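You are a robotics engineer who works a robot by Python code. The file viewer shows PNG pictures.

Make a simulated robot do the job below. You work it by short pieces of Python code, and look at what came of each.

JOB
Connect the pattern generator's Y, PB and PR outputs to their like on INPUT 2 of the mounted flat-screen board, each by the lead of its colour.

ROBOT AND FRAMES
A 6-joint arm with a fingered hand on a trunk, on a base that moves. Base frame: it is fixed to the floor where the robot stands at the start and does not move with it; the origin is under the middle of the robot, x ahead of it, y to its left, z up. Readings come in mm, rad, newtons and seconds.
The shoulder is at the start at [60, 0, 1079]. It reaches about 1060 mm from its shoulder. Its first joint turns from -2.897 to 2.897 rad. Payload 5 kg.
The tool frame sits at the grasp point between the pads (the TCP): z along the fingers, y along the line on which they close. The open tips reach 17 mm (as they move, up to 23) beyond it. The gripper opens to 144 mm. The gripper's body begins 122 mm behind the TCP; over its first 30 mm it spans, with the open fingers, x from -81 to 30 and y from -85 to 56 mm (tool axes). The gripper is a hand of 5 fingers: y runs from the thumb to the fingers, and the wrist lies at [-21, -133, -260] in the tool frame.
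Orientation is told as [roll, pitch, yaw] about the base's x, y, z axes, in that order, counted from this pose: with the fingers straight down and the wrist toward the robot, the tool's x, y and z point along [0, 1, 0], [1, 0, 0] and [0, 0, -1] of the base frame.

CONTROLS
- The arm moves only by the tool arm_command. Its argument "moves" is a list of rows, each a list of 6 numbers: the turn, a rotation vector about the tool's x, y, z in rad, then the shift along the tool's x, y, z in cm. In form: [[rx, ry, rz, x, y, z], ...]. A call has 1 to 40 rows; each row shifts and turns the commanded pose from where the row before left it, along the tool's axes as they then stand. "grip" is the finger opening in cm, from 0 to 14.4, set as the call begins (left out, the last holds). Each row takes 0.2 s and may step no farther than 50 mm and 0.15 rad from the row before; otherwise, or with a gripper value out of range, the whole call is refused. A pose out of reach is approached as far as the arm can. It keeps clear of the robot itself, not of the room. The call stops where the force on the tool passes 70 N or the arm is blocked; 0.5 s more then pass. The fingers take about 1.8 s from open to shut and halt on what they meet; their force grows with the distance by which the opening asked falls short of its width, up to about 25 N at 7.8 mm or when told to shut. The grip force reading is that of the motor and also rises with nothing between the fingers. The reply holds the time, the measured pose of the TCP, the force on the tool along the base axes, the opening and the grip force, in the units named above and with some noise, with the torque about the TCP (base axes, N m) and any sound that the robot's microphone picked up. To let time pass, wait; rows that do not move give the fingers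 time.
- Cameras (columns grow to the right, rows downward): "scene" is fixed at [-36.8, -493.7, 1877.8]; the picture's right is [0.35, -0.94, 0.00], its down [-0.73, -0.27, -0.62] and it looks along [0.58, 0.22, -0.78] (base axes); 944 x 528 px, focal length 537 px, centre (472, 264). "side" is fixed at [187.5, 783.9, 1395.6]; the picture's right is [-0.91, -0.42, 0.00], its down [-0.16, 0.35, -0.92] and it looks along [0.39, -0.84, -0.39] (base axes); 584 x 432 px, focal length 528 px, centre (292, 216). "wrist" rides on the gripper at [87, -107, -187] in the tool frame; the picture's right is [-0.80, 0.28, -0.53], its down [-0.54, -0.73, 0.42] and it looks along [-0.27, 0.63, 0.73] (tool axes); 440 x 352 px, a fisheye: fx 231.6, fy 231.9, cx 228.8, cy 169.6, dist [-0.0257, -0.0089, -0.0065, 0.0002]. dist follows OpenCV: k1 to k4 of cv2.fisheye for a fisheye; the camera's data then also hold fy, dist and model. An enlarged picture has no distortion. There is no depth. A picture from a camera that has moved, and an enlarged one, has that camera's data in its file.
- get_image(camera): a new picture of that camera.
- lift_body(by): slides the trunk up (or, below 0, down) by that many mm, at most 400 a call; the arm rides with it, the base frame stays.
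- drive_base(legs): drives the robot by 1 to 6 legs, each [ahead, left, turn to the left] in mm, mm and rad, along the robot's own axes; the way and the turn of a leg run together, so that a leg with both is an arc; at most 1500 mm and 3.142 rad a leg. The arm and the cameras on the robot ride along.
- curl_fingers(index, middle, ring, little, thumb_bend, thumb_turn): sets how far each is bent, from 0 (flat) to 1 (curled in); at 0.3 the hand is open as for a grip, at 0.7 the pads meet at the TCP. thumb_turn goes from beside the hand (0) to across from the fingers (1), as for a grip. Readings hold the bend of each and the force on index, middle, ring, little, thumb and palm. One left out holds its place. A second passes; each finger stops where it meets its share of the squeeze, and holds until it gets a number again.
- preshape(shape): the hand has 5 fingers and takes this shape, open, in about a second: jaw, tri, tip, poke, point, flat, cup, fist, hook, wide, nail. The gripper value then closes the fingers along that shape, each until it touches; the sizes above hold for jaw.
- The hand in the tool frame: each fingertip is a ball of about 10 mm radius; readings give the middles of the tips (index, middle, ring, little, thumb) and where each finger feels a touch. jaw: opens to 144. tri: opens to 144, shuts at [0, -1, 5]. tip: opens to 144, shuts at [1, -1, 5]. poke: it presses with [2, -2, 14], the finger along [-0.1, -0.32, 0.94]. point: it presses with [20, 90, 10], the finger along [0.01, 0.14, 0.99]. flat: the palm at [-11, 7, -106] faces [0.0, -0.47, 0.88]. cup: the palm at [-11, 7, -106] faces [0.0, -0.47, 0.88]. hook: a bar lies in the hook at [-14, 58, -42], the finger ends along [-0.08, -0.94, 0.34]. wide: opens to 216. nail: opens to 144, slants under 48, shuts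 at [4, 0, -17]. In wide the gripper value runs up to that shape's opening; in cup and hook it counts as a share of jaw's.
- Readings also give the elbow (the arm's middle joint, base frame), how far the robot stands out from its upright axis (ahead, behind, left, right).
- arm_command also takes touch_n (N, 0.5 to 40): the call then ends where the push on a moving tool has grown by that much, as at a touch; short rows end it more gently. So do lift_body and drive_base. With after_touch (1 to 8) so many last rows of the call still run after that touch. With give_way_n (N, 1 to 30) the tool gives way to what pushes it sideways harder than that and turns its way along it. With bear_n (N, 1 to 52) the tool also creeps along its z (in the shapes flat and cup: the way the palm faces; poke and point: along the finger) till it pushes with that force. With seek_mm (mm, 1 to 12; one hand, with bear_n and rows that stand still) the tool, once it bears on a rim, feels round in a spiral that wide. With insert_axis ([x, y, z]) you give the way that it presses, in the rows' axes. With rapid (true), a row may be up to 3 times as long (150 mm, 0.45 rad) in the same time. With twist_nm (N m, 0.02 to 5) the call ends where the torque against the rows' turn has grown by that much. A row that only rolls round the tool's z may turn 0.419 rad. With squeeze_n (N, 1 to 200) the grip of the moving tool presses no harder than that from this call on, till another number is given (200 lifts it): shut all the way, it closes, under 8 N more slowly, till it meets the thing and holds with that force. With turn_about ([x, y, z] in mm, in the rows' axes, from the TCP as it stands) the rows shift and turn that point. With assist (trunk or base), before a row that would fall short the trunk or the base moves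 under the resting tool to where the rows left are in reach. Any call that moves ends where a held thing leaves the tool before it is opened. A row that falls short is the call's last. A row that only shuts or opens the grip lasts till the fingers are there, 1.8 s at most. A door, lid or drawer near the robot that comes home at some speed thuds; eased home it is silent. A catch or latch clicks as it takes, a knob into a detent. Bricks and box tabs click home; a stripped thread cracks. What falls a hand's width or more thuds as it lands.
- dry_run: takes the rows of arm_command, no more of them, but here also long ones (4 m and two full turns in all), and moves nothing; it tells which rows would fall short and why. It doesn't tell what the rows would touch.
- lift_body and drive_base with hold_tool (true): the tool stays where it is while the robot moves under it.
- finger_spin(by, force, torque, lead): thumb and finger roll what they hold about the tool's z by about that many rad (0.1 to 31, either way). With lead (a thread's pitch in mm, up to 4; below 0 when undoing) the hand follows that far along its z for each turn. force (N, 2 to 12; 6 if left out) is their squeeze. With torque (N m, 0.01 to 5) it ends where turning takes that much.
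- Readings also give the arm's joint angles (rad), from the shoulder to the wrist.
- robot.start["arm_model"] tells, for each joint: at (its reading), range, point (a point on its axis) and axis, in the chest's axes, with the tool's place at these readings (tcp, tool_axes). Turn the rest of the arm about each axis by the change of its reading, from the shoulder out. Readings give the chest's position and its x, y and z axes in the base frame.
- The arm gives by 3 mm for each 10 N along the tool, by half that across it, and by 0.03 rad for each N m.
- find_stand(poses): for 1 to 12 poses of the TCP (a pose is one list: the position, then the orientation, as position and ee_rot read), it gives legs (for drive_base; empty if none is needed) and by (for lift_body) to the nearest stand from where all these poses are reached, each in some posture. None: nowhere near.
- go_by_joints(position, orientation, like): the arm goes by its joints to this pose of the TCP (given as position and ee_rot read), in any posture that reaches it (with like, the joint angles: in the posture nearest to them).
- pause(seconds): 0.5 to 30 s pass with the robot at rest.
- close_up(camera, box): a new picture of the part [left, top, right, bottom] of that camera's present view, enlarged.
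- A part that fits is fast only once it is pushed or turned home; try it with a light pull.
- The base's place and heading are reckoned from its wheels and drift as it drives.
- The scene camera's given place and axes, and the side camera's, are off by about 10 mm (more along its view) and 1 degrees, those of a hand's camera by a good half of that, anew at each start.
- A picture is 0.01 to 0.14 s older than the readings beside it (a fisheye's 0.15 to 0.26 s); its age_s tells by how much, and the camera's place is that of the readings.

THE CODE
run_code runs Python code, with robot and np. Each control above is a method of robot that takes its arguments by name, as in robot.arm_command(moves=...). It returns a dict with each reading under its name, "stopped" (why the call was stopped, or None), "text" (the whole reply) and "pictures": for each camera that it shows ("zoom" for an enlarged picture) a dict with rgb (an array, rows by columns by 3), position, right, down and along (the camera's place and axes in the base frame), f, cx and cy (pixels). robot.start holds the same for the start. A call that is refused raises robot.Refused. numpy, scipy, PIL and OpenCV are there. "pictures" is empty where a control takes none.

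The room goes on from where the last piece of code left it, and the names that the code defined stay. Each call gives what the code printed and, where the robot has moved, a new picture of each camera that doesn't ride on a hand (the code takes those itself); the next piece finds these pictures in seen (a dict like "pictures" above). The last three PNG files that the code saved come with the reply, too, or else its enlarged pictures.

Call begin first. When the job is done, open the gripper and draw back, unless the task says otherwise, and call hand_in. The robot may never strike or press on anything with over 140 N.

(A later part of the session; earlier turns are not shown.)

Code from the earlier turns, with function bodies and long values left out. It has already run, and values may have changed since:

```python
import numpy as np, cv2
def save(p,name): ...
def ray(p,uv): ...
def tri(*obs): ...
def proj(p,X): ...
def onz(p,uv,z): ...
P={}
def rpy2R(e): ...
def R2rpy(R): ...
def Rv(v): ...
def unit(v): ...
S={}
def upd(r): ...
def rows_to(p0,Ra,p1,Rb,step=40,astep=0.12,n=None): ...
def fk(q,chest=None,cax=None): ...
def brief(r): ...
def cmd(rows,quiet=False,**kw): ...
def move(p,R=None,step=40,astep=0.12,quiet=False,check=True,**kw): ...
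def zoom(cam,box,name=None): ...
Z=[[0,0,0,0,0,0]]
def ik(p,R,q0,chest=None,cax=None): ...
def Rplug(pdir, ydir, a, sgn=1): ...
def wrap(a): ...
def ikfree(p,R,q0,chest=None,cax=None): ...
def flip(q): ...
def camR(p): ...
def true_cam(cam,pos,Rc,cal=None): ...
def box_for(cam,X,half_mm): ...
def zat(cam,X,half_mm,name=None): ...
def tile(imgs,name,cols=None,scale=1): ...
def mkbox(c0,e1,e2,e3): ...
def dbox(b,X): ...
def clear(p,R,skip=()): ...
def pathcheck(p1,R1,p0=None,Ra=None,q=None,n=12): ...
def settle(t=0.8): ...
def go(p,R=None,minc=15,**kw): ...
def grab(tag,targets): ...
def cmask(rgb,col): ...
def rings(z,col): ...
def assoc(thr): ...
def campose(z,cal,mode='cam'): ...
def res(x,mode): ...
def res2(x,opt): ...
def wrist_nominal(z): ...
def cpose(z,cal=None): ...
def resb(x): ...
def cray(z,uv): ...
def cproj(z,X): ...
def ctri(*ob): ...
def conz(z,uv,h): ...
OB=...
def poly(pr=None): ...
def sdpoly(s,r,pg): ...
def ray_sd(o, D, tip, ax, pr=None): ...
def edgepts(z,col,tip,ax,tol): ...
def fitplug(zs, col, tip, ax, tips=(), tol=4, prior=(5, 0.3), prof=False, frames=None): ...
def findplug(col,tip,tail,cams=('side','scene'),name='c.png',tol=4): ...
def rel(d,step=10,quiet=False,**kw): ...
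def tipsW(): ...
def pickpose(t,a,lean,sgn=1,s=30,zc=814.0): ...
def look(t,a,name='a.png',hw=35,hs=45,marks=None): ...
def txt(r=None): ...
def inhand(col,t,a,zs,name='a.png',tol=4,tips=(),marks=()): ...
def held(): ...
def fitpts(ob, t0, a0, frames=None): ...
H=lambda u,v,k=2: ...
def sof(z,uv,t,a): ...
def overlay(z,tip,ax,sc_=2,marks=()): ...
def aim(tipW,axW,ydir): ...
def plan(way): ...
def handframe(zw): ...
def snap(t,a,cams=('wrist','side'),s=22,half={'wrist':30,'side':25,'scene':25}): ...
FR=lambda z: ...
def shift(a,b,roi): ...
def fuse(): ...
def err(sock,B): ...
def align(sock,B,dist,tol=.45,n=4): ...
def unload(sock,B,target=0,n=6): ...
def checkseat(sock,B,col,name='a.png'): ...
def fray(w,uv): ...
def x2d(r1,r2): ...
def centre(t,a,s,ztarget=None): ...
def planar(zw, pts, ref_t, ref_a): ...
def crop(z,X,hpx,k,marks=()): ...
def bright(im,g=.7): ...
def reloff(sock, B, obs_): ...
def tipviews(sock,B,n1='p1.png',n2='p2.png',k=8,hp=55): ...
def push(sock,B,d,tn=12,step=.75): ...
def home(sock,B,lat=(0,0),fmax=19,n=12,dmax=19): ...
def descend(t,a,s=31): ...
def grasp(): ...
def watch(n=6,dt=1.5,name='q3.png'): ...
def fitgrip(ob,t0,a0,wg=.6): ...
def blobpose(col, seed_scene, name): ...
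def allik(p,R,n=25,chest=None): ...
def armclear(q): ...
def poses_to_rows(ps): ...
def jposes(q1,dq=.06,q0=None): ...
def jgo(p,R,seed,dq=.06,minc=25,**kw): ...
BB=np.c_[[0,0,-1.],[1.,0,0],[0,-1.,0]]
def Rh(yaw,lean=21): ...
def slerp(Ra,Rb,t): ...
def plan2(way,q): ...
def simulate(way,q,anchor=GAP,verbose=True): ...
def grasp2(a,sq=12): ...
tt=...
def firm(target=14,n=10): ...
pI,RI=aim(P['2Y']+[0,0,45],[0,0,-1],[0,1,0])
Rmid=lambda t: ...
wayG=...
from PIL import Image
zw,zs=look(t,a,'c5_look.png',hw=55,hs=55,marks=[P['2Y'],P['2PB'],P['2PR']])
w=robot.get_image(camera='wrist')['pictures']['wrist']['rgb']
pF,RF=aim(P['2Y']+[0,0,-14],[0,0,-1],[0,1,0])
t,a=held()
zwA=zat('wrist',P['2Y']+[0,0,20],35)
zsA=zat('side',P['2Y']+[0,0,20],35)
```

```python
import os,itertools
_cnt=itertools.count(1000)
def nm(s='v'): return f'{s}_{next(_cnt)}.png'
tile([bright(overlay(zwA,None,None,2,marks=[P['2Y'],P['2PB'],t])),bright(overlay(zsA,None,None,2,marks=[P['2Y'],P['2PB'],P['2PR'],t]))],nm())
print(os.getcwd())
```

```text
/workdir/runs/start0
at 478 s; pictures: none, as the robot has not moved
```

View /workdir/runs/start0/v_1000.png

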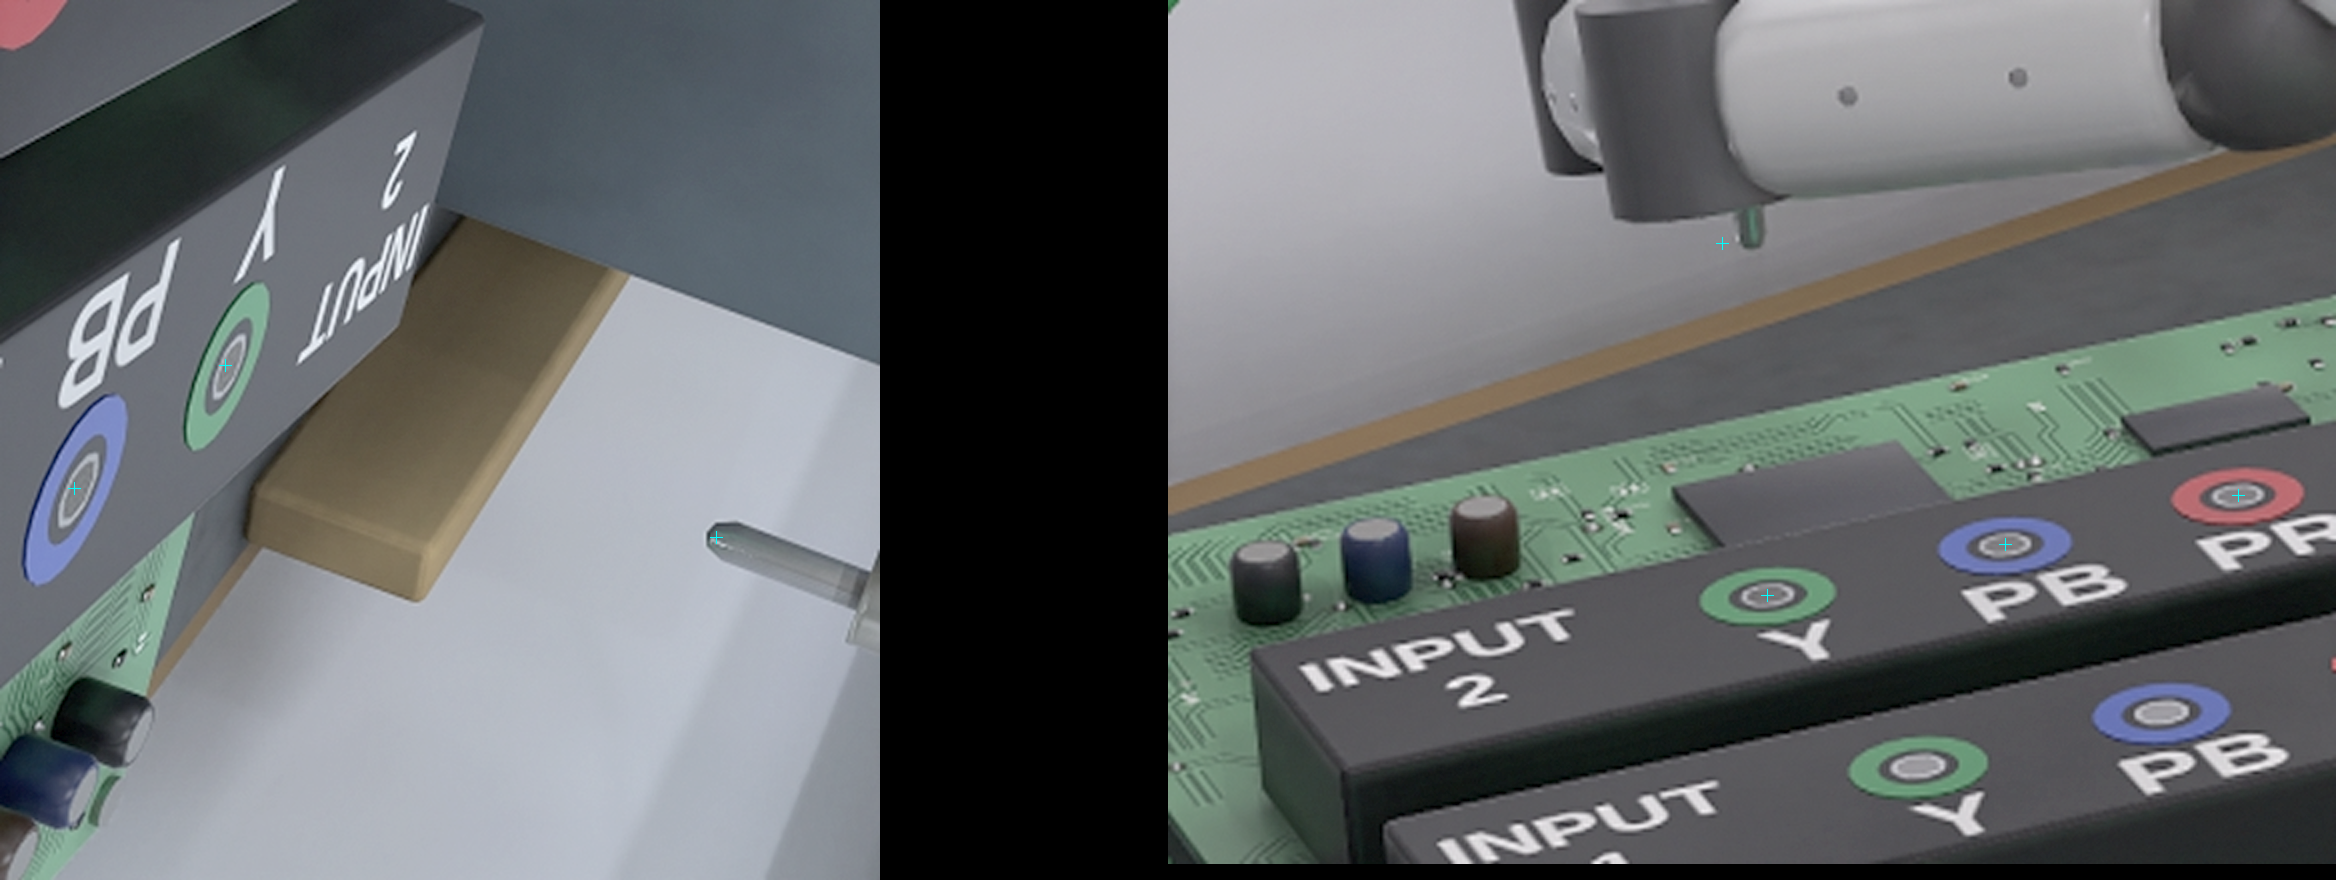

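```python
d=reloff('2Y',BB,[(zwA,H(708,535),H(229,365)),(zsA,H(584,248),H(599,595))])
print('model',err('2Y',BB))
fr=zwA['fr'];print(fr)
tnew=S['R'].T@(P['2Y']+BB@d-S['p']);print('tip in tool',tnew,tt)
print(S['r']['text'])
```

```text
offset [-42.79  -1.61   0.51] res [-0.06 -0.05 -0.01 -0.08]
tip rel [-43.51   1.15  -1.17] axis [ 1.    -0.005 -0.006]
model [-43.511   1.153  -1.169]
(array([ 932.439, -168.802,  915.013]), array([[-0.364,  0.005,  0.931],
       [ 0.022,  1.   ,  0.003],
       [-0.931,  0.021, -0.364]]))
tip in tool [33.254 -2.9    1.624] [31.615 -1.195  3.935]
time_s: 477.9
position: [932.6, -168.5, 915.1]
ee_rot: [-1.198, -0.02, 1.565]
wrist_force: [0.4, 0.0, 0.2]
mean force: [-0.08, 0.0, -0.06]
torque: [0.04, 0.0, 0.0]
finger_gap: 1.8
grip_force: 8.3
shape: nail
bend: [0.75, 1.0, 1.0, 1.0, 0.54, 1.0]
finger forces: [7.1, 0.0, 0.1, 0.1, 6.8, 0.1]
fingertips: [[4.8, 10.8, -15.1], [-12.9, -3.0, -83.6], [-34.6, -6.3, -92.4], [-52.6, -8.7, -100.1], [2.7, -13.8, -18.3]]
touch: [[2.4, 2.8, -11.4], -, -, -, [4.2, -5.9, -9.8]]
joint angles: [0.686, 1.065, 0.0, 1.073, 1.002, 1.487, 2.44]
elbow: [413.7, -67.7, 1216.0]
trunk travel left (down, up): [-488.0, 102.0]
robot x, y, heading: [98.4, 140.3, -0.003]
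stands out: [834.0, 319.0, 319.0, 507.0]
chest position: [100.4, 139.3, 1080.0]
chest axes: [[1.0, -0.0023, -0.0015], [0.0023, 1.0, 0.0009], [0.0015, -0.0009, 1.0]]
at 478 s; pictures: none, as the robot has not moved
```

```python
tt=tnew.copy()
p6,R6=aim(P['2Y']+[0,0,7],[0,0,-1],[0,1,0]);print(clear(p6,R6)[:3])
go(p6,R6,step=4,astep=.03,minc=10,touch_n=3);fuse()
align('2Y',BB,5)
def tv(sock,k=6,hp=60):
    t,a=held();zw=zat('wrist',P[sock]-8*BB[:,0],18);zw['fr']=handframe(zw);zs_=zat('side',P[sock]-10*BB[:,0],25);zs_['fr']=zw['fr'];zs=crop(zs_,P[sock]-2*BB[:,0],hp,k)
    tile([bright(overlay(zw,None,None,2,marks=[P[sock],t])),bright(overlay(zs,None,None,k,marks=[P[sock],t]))],nm('tv'))
    print('pred wrist sock',cproj(zw,P[sock])*2+.5,'tip',cproj(zw,t)*2+.5,' side sock',(cproj(zs,P[sock])+.5)*k-.5,'tip',(cproj(zs,t)+.5)*k-.5);return zw,zs,zs_
zw,zs,zs_=tv('2Y')
```

```text
[(20.6, 'board', 'cam'), (28.1, 'blocks', 'itip'), (38.8, 'table', 'cam')]
t 481.0 stop None p [ 934.5 -168.2  880.4] rpy [-1.203 -0.019  1.57 ] F [ 0.3 -0.3  0.9] T [0.01 0.   0.  ] gap 1.0 gf 7.6 ff [7.0, 0.0, 0.0, 0.0, 6.6, 0.1]
tip rel [-8.    0.11  0.08] axis [ 1.     0.001 -0.005]
tip rel [-5.4   0.3  -0.02] axis [ 1.    -0.    -0.004]
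pred wrist sock [325.958 415.886] tip [398.615 444.658]  side sock [365.073 412.468] tip [346.877 280.622]
at 482 s; pictures: scene, side, tv_1001.png
```

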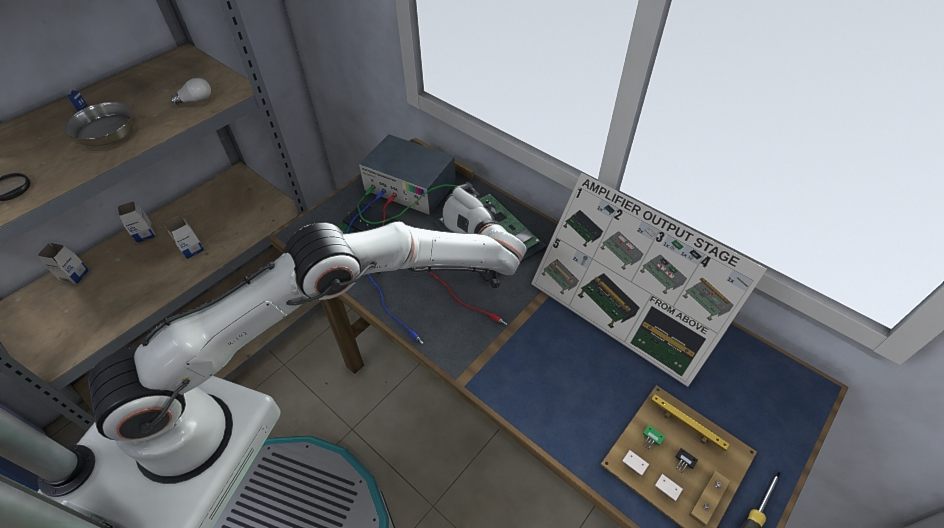

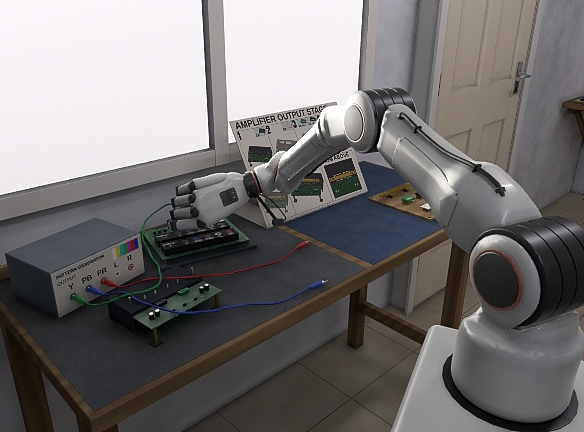

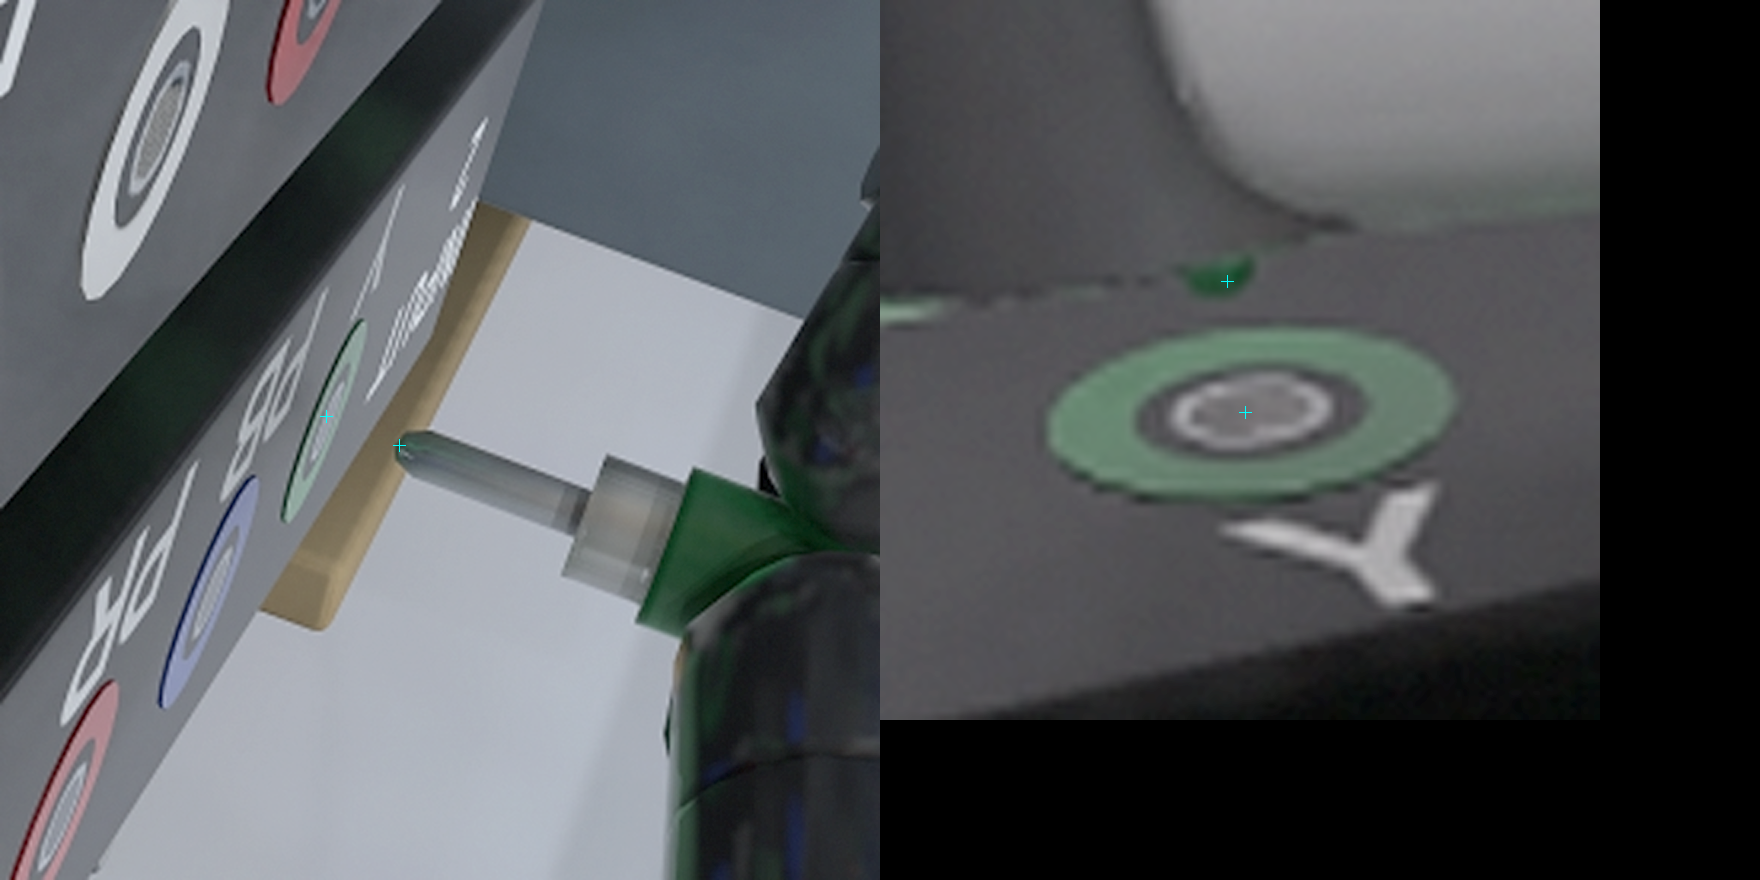

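```python
d=reloff('2Y',BB,[(zw,H(396,447),H(325,420)),(zs,H(341,290,6),H(371,409,6))])
err('2Y',BB)
```

```text
offset [-5.09  0.64 -0.36] res [-0.1  -0.09 -0.01 -0.13]
tip rel [-5.4   0.3  -0.02] axis [ 1.    -0.    -0.004]
at 482 s; pictures: none, as the robot has not moved
```

```python
tt=S['R'].T@(P['2Y']+BB@d-S['p']);print(tt)
align('2Y',BB,2.0,tol=.35)
e=err('2Y',BB)
push('2Y',BB,[4.5-e[0],-e[1]*.8,-e[2]*.8],tn=3,step=.6)
zw,zs,zs_=tv('2Y')
```

```text
[33.431 -2.572  2.056]
tip rel [-5.09  0.64 -0.36] axis [ 1.    -0.    -0.004]
tip rel [-2.44  0.26  1.23] axis [ 1.    -0.    -0.005]
tip rel [-2.62 -0.67  0.79] axis [ 1.     0.    -0.006]
tip rel [-2.09 -0.82 -0.9 ] axis [ 1.     0.    -0.005]
tip rel [-2.03  0.03 -0.14] axis [ 1.     0.    -0.005]
stop [] tip [ 4.51 -0.04 -0.95] F [-2.2  1.2  0. ] T [0.02, -0.02, 0.0] ff [15.8, 0.1, 0.0, 0.0, 14.4, 0.0] touch [[7.9, 3.7, -8.8], None, None, None, [9.5, -7.2, -8.4]]
pred wrist sock [325.405 418.561] tip [269.516 384.659]  side sock [365.073 412.468] tip [360.152 531.201]
at 491 s; pictures: scene, side, tv_1002.png
```

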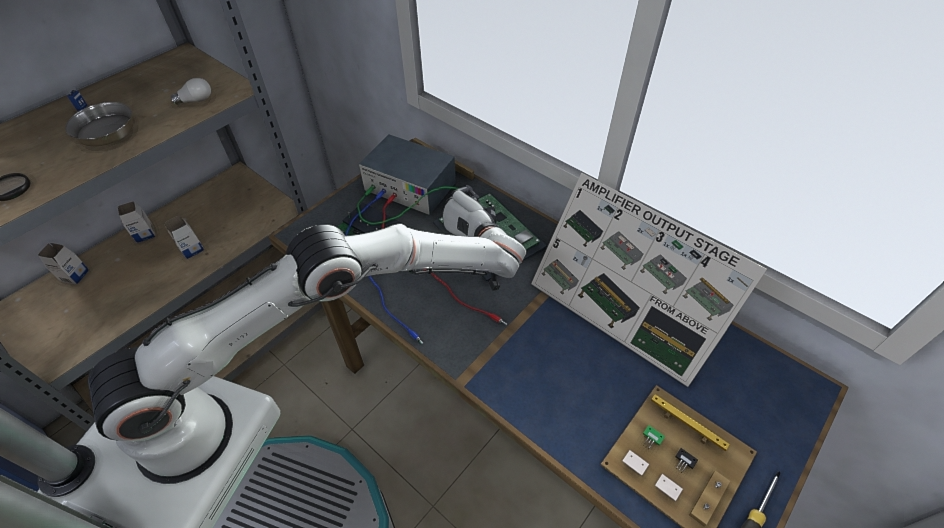

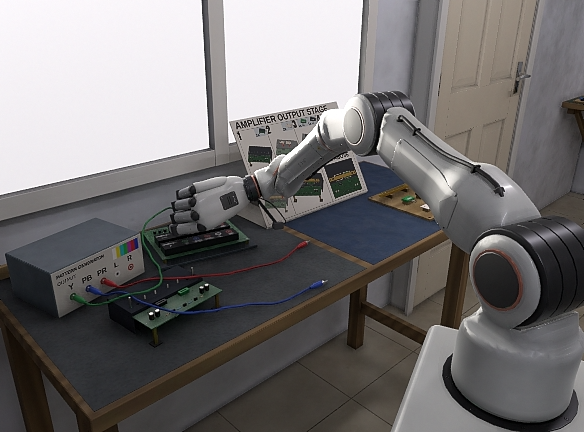

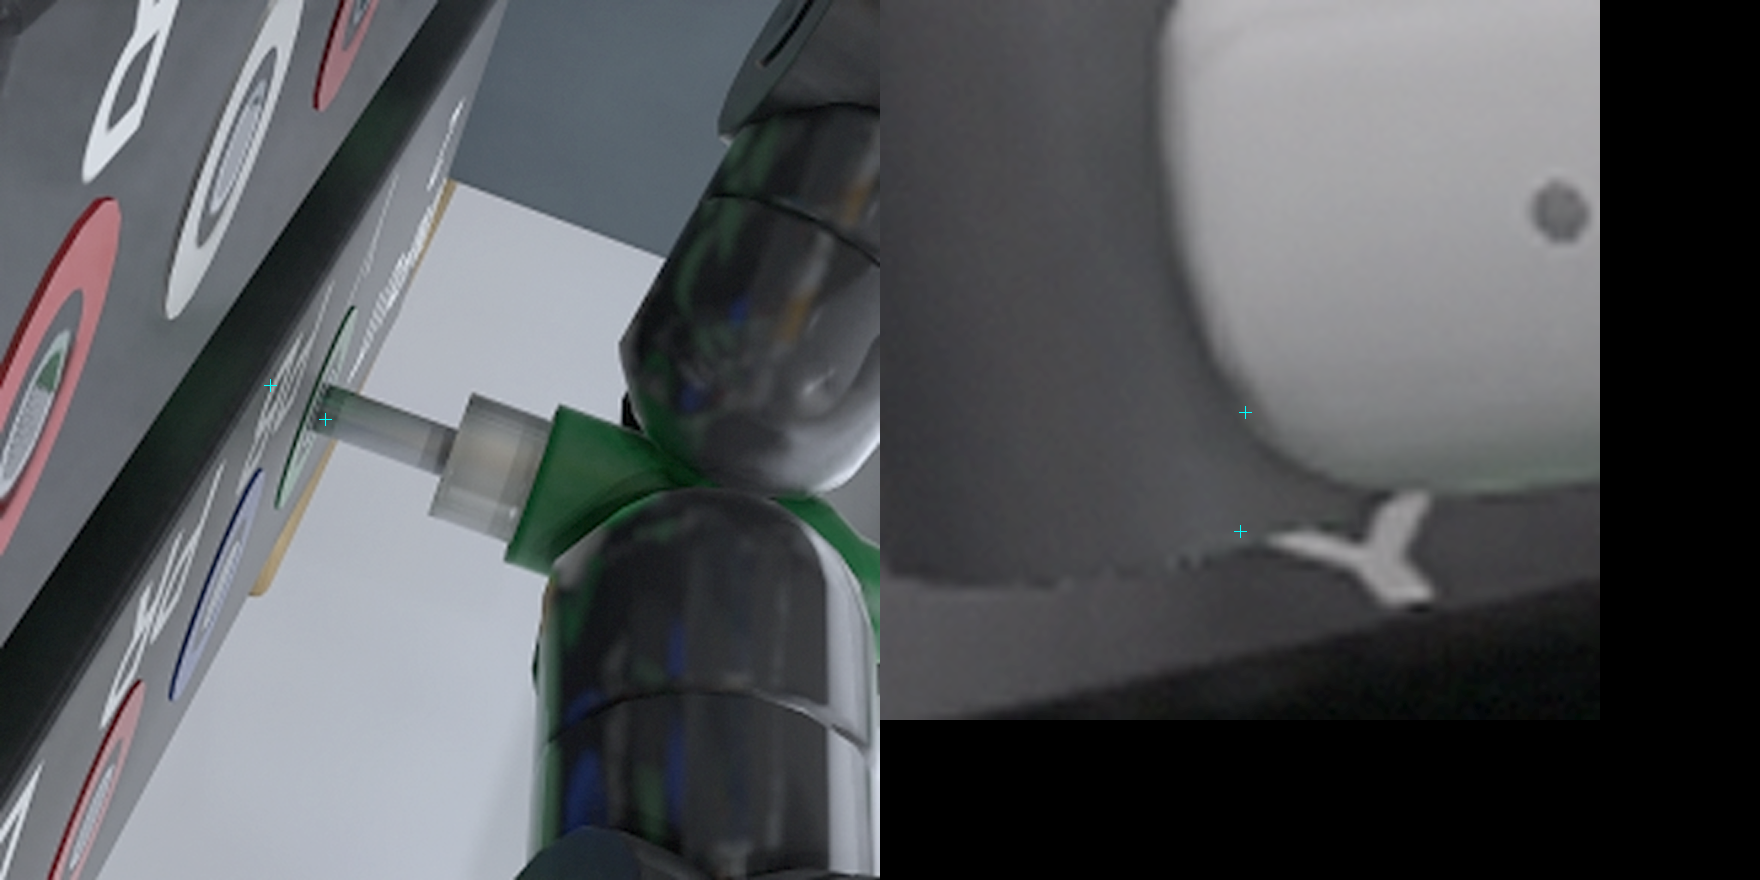

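```python
e,F,snd=push('2Y',BB,[2,.2,0],tn=6)
e,F,snd=push('2Y',BB,[2,np.clip(F[1]*.2,-.6,.6),np.clip(F[2]*.2,-.6,.6)],tn=6)
def wv(sock,half=22):
    t,a=held();zw=zat('wrist',P[sock]-16*BB[:,0],half);tile([bright(overlay(zw,t,a,2,marks=[P[sock]]))],nm('wv'));return zw
wv('2Y');
```

```text
done [] tip [5.12 0.52 0.48] F [-3.5  0.2  1.9] T [-0.06, 0.04, 0.04] ff [15.7, 0.1, 0.1, 0.0, 16.3, 0.0] touch [[1.7, 3.8, -8.6], None, None, None, [3.2, -6.6, -7.8]]
done [] tip [7.68 0.09 0.68] F [-2.7 -0.7  2. ] T [-0.1, 0.07, 0.01] ff [15.6, 0.0, 0.0, 0.1, 16.4, 0.0] touch [[1.2, 2.9, -9.6], None, None, None, [2.9, -6.4, -7.8]]
at 494 s; pictures: scene, side, wv_1003.png
```

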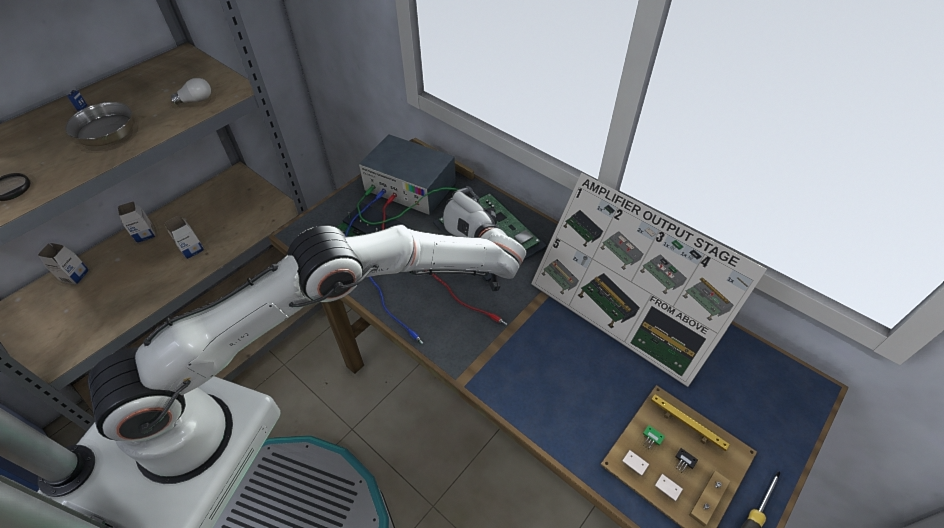

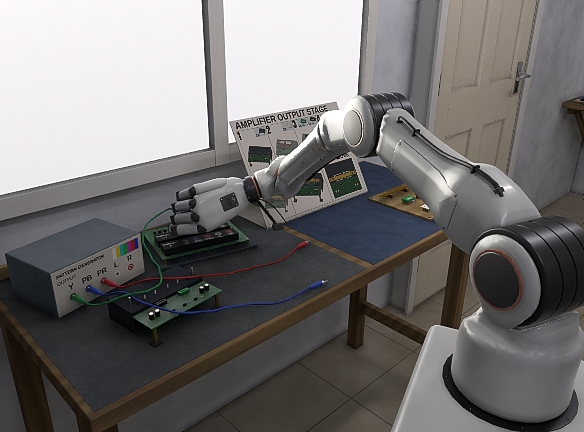

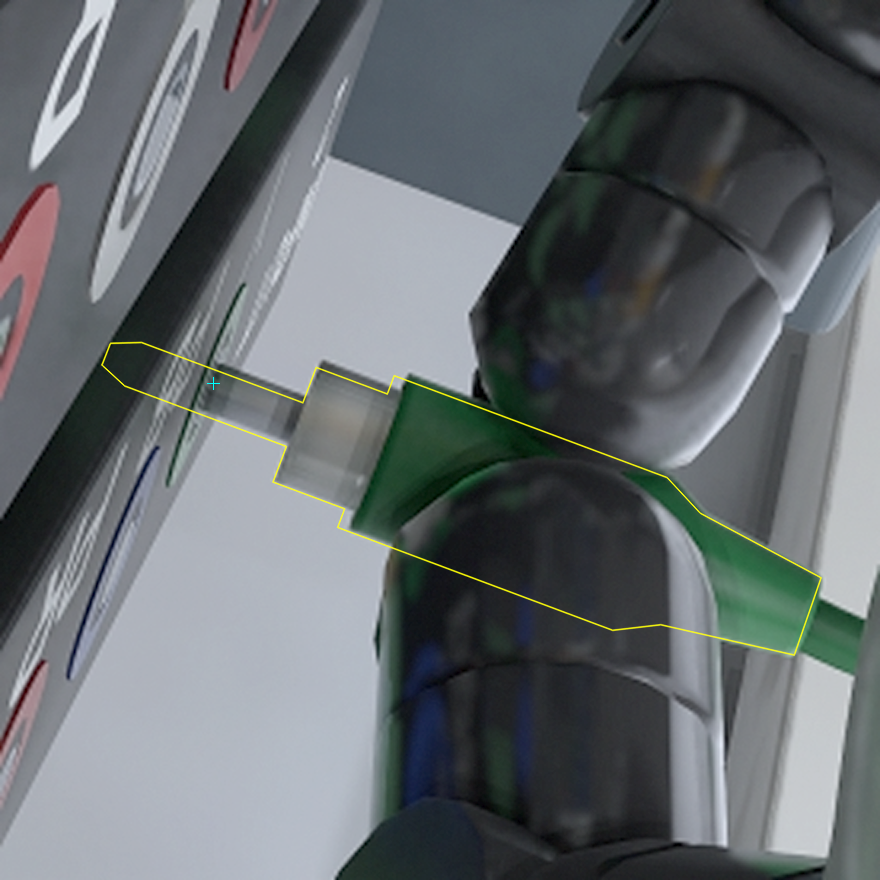

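```python
r=cmd(Z*3,grip=0,squeeze_n=22)
ok=home('2Y',BB,lat=(-.1,.3),n=8,dmax=17.5)
print(ok,clear(S['p'],S['R'])[:3])
wv('2Y');
```

```text
t 494.7 stop None p [ 934.3 -169.2  865.7] rpy [-1.202 -0.017  1.571] F [-0.3 -1.6  2.9] T [-0.06  0.03  0.01] gap 0.6 gf 22.1 ff [19.4, 0.1, 0.1, 0.1, 19.9, 0.0]
done [] tip [8.18 1.3  1.34] F [-4.7 -0.3  1. ] T [-0.01, 0.06, 0.0] ff [19.5, 0.1, 0.0, 0.0, 19.5, 0.1] touch [[0.6, 3.3, -8.5], None, None, None, [2.2, -6.1, -8.1]]
done [] tip [7.94 0.29 0.61] F [-5.7 -0.1  0.4] T [-0.03, 0.07, 0.04] ff [19.7, 0.1, 0.0, 0.0, 19.3, 0.0] touch [[0.9, 3.1, -9.3], None, None, None, [2.6, -5.8, -7.7]]
done [] tip [9.71 0.55 0.75] F [-7.9  0.1  1. ] T [-0.05, 0.08, 0.01] ff [19.6, 0.0, 0.1, 0.1, 19.5, 0.1] touch [[1.2, 3.3, -10.4], None, None, None, [3.1, -6.7, -9.1]]
done [] tip [10.37  0.75  1.07] F [-8.5 -0.5 -0.2] T [0.0, 0.1, -0.03] ff [19.8, 0.1, 0.0, 0.0, 19.0, 0.0] touch [[1.8, 2.9, -9.9], None, None, None, [3.9, -6.0, -9.6]]
done [] tip [11.26  0.67  0.21] F [-10.4  -0.8  -0.4] T [-0.03, 0.12, 0.01] ff [20.4, 0.0, 0.1, 0.0, 19.1, 0.0] touch [[1.5, 2.8, -10.2], None, None, None, [2.5, -5.3, -10.0]]
done ['heard: snap'] tip [14.15  0.93  1.12] F [-8.6 -0.4  0.1] T [0.01, 0.1, -0.01] ff [20.3, 0.0, 0.1, 0.0, 20.1, 0.0] touch [[3.2, 3.7, -10.7], None, None, None, [1.8, -6.2, -9.2]]
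True [(7.3, 'blocks', 'itip'), (8.5, 'board', 'cam'), (17.2, 'table', 'cam')]
at 503 s; pictures: scene, side, wv_1004.png
```

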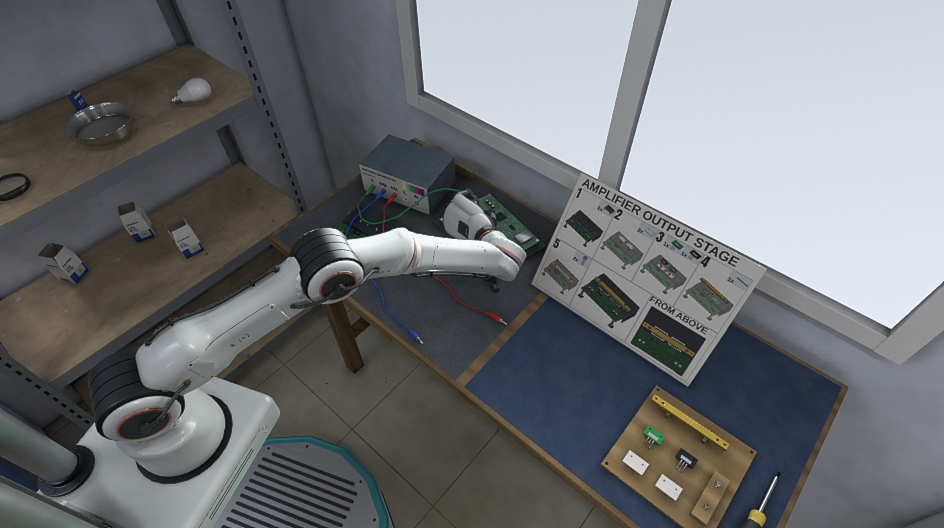

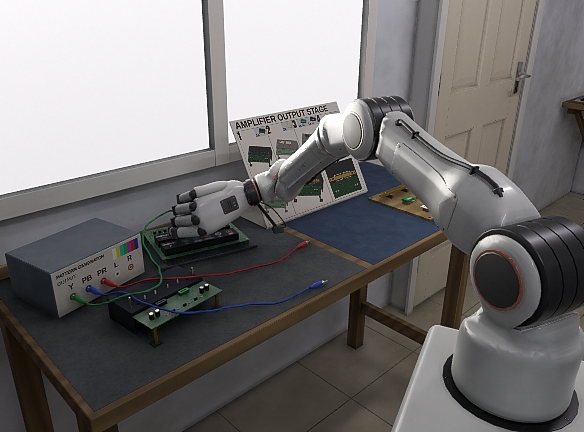

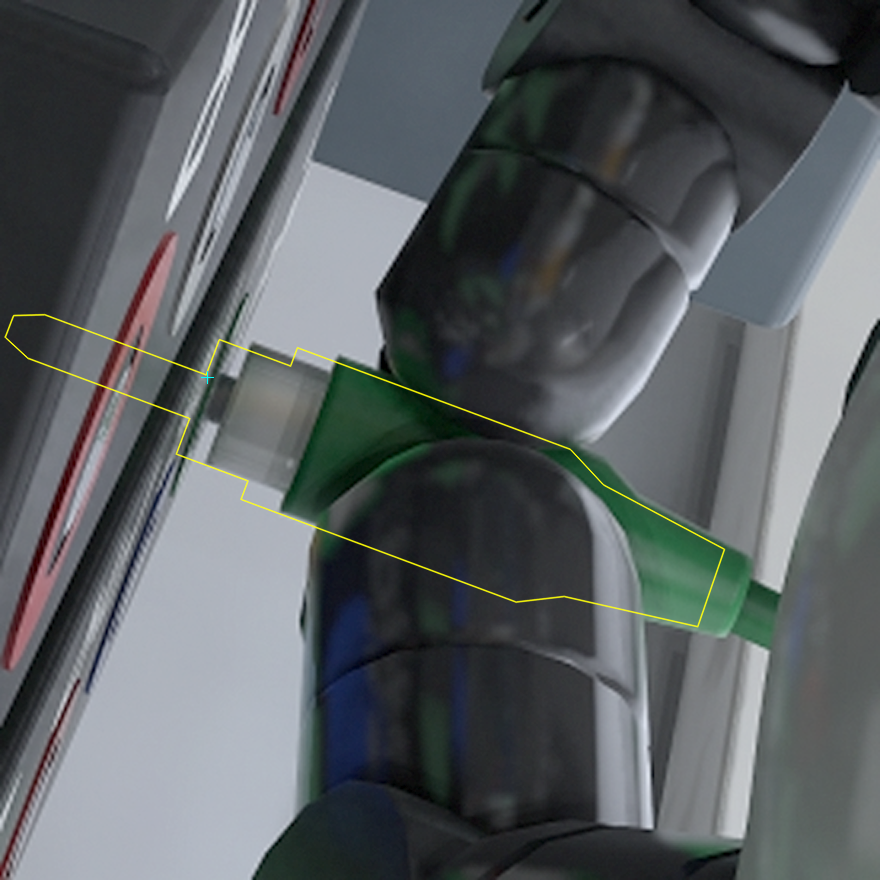

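```python
e,F,snd=push('2Y',BB,[2,0,0],tn=8)
z1=zat('wrist',P['2Y']-5*BB[:,0],12)
e,F,snd=push('2Y',BB,[2,0,0],tn=6)
z2=zat('wrist',P['2Y']-5*BB[:,0],12)
tile([bright(overlay(z1,None,None,2)),bright(overlay(z2,None,None,2))],nm())
```

```text
done [] tip [16.88  0.69  1.22] F [-9.8  0.4  1.3] T [-0.01, 0.08, 0.01] ff [19.9, 0.0, 0.0, 0.1, 20.7, 0.0] touch [[2.3, 2.6, -9.6], None, None, None, [2.9, -6.6, -8.5]]
done [] tip [17.02  0.77  1.32] F [-13.4  -0.8  -0.4] T [0.0, 0.13, -0.01] ff [20.5, 0.1, 0.1, 0.0, 20.2, 0.0] touch [[3.2, 2.8, -9.6], None, None, None, [1.6, -5.8, -8.9]]
at 506 s; pictures: scene, side, v_1005.png
```

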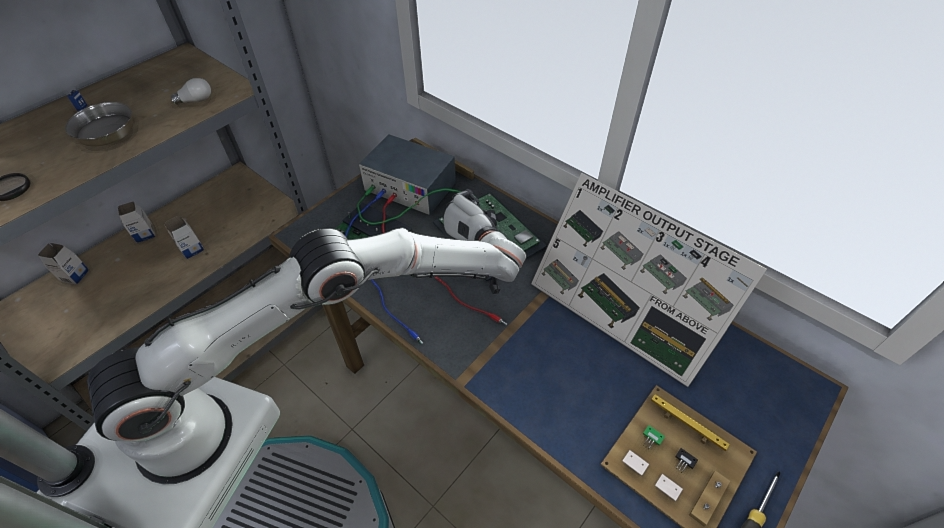

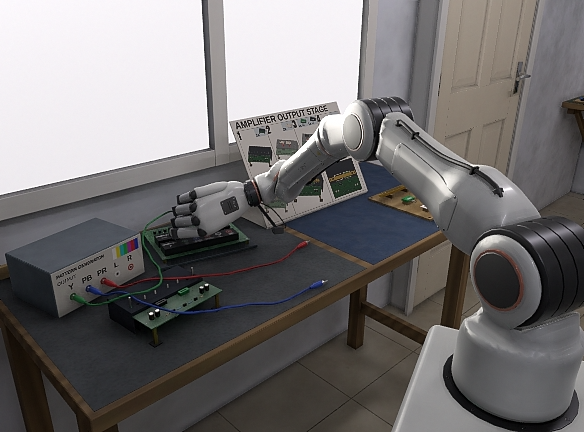

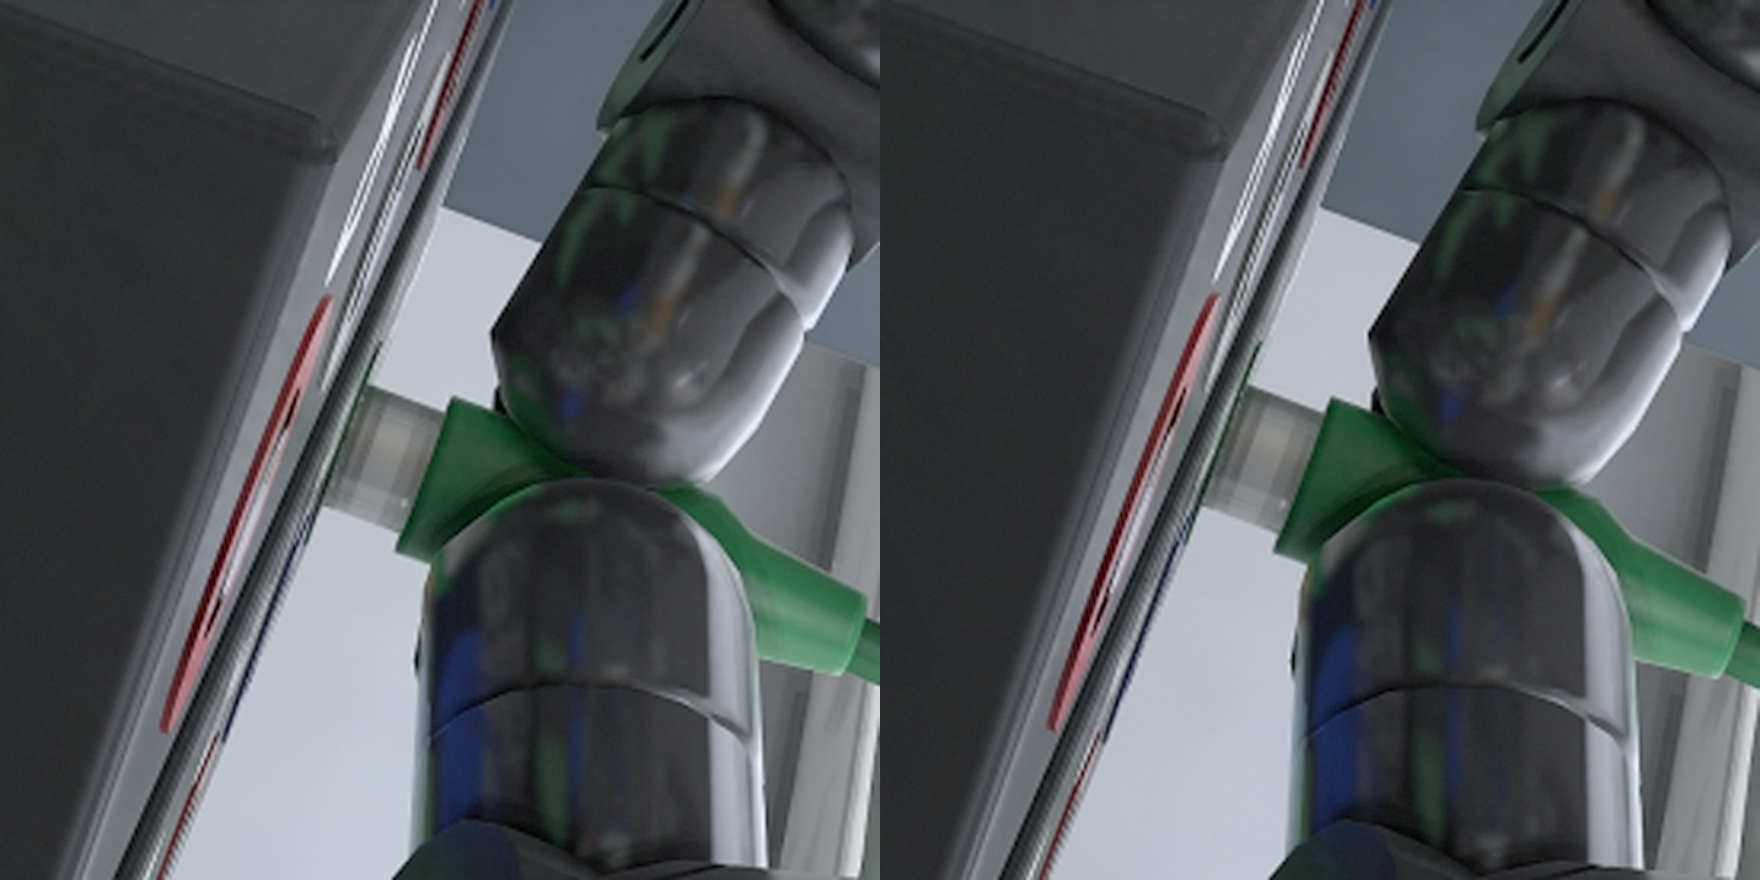

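```python
unload('2Y',BB,2.5,n=8)
z1=zat('wrist',P['2Y']-5*BB[:,0],12)
unload('2Y',BB,0)
cmd(Z*3,grip=0,squeeze_n=6)
cmd(Z*5,grip=1.7)
settle(.6);print(S['r']['text'])
z2=zat('wrist',P['2Y']-20*BB[:,0],30)
tile([bright(overlay(z1,None,None,2)),bright(overlay(z2,None,None,2))],nm())
```

```text
F [-13.8  -1.2  -0.8]
F [-12.    3.1  -0. ]
F [-2.8  0.7  0.6]
F [-2.5  2.  -0.2]
F [ 7.8 -1.3 -0.5]
F [6.  0.2 0.8]
F [ 4.8  0.2 -0.6]
F [ 1.9 -0.2 -0.9]
F [ 1.1  0.2 -1.1]
F [ 0.7  0.4 -0.8]
t 518.1 stop None p [ 933.4 -168.6  855.6] rpy [-1.209 -0.014  1.573] F [0.  1.3 0.8] T [-0.02  0.   -0.05] gap 2.3 gf 3.4 ff [3.9, 0.1, 0.1, 0.0, 3.4, 0.0]
t 520.0 stop None p [ 933.6 -168.6  855.4] rpy [-1.207 -0.014  1.574] F [-0.5 -0.6  0.6] T [ 0.03  0.02 -0.02] gap 17.9 gf 0.0 ff [0.1, 0.0, 0.0, 0.0, 0.0, 0.1]
time_s: 520.6
position: [933.6, -168.6, 855.4]
ee_rot: [-1.207, -0.014, 1.574]
wrist_force: [-0.5, 0.8, -0.4]
mean force: [0.11, 0.01, 0.09]
torque: [0.03, -0.02, 0.01]
finger_gap: 17.9
grip_force: 0.0
shape: nail
bend: [0.73, 0.93, 0.95, 0.96, 0.5, 1.0]
finger forces: [0.1, 0.0, 0.1, 0.1, 0.1, 0.1]
fingertips: [[4.0, 19.5, -16.0], [-12.3, -4.9, -66.8], [-34.4, -10.0, -79.4], [-52.0, -12.1, -87.2], [2.9, -19.7, -19.1]]
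joint angles: [0.686, 1.183, 0.0, 1.016, 1.026, 1.482, 2.367]
elbow: [424.9, -76.5, 1175.0]
trunk travel left (down, up): [-488.0, 102.0]
robot x, y, heading: [98.3, 140.3, -0.003]
stands out: [835.0, 319.0, 319.0, 507.0]
chest position: [99.9, 136.9, 1080.3]
chest axes: [[1.0, -0.0023, -0.0015], [0.0023, 1.0, 0.0009], [0.0015, -0.0009, 1.0]]
at 521 s; pictures: scene, side, v_1006.png
```

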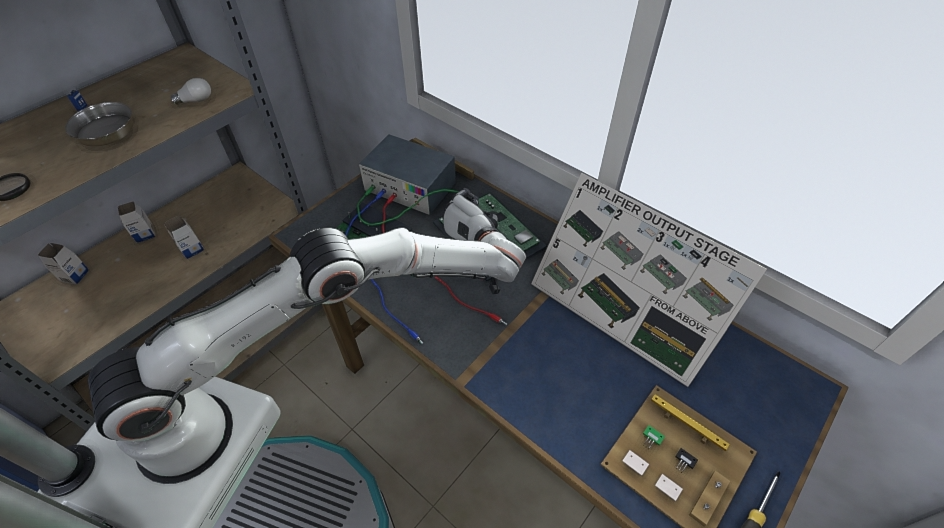

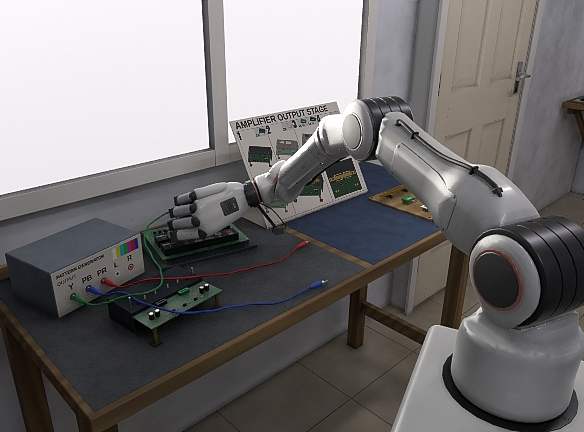

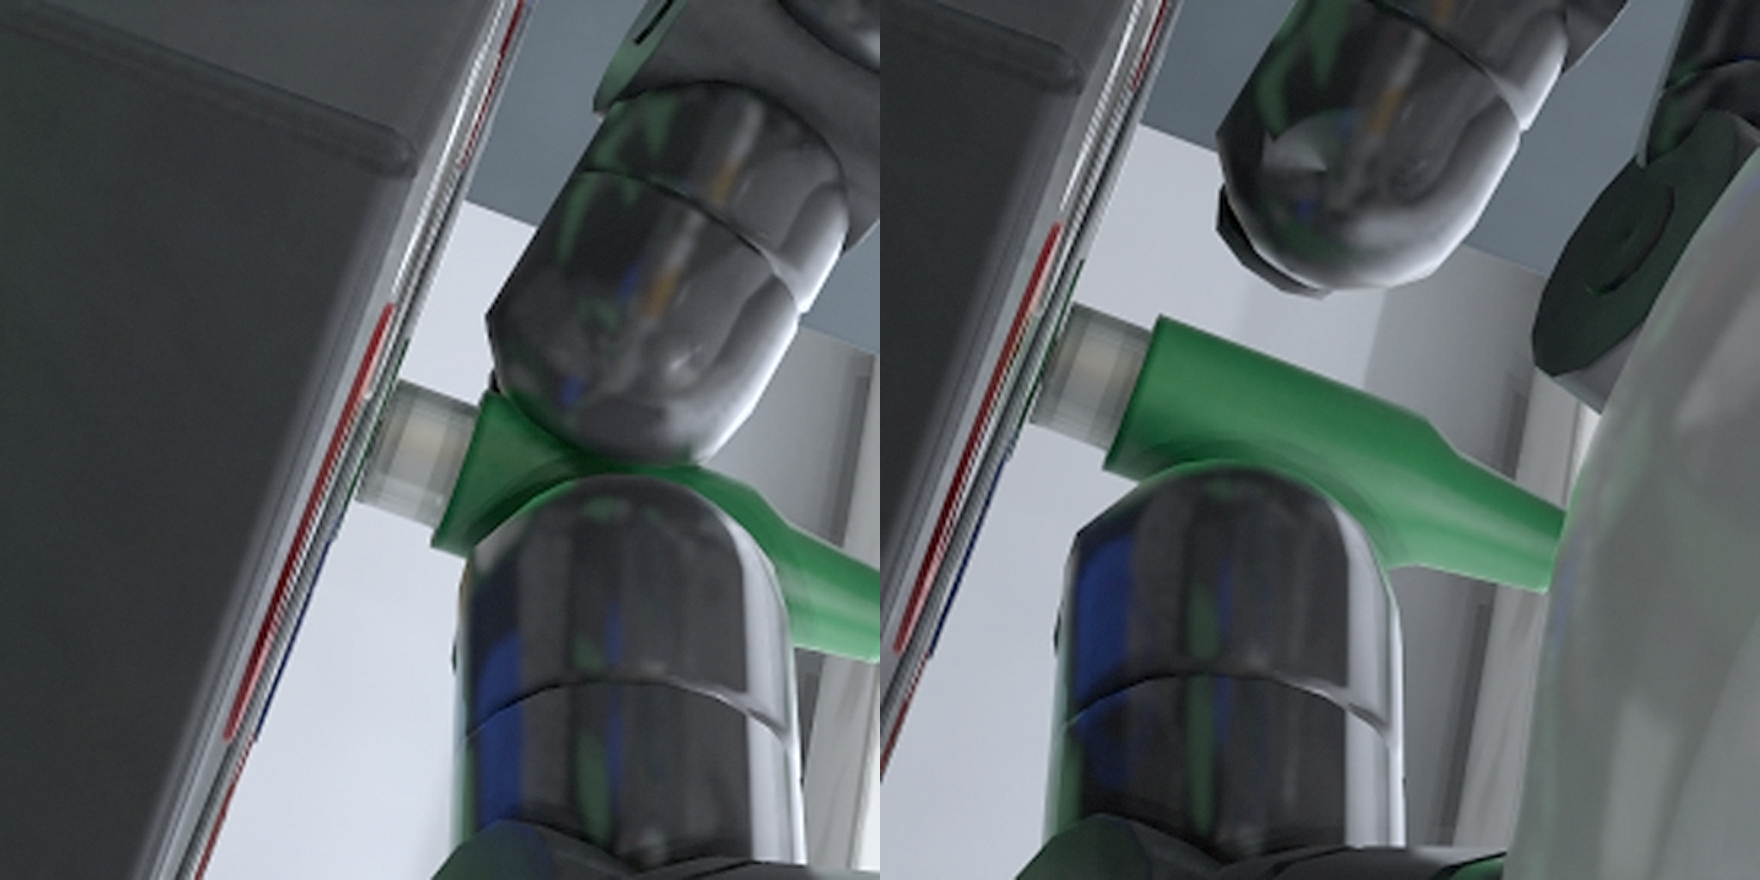

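```python
rel(-S['R'][:,2]*30,step=3,touch_n=3)
z1=zoom('side',[120,170,270,280])
rel(-S['R'][:,2]*30+[0,-5,10],step=5,touch_n=3)
z2=zoom('side',[120,170,270,280])
tile([z1,z2],nm(),scale=1.5)
```

```text
t 523.2 stop None p [ 906.1 -168.4  864.6] rpy [-1.208 -0.014  1.57 ] F [-0.4 -0.8 -0.2] T [-0.01 -0.07 -0.02] gap 17.9 gf 0.0 ff [0.0, 0.0, 0.1, 0.0, 0.0, 0.0]
t 525.3 stop None p [ 879.  -172.8  886. ] rpy [-1.204 -0.014  1.573] F [0.  0.3 1. ] T [-0.06  0.   -0.03] gap 17.9 gf 0.1 ff [0.0, 0.0, 0.0, 0.0, 0.0, 0.0]
at 525 s; pictures: scene, side, v_1007.png
```

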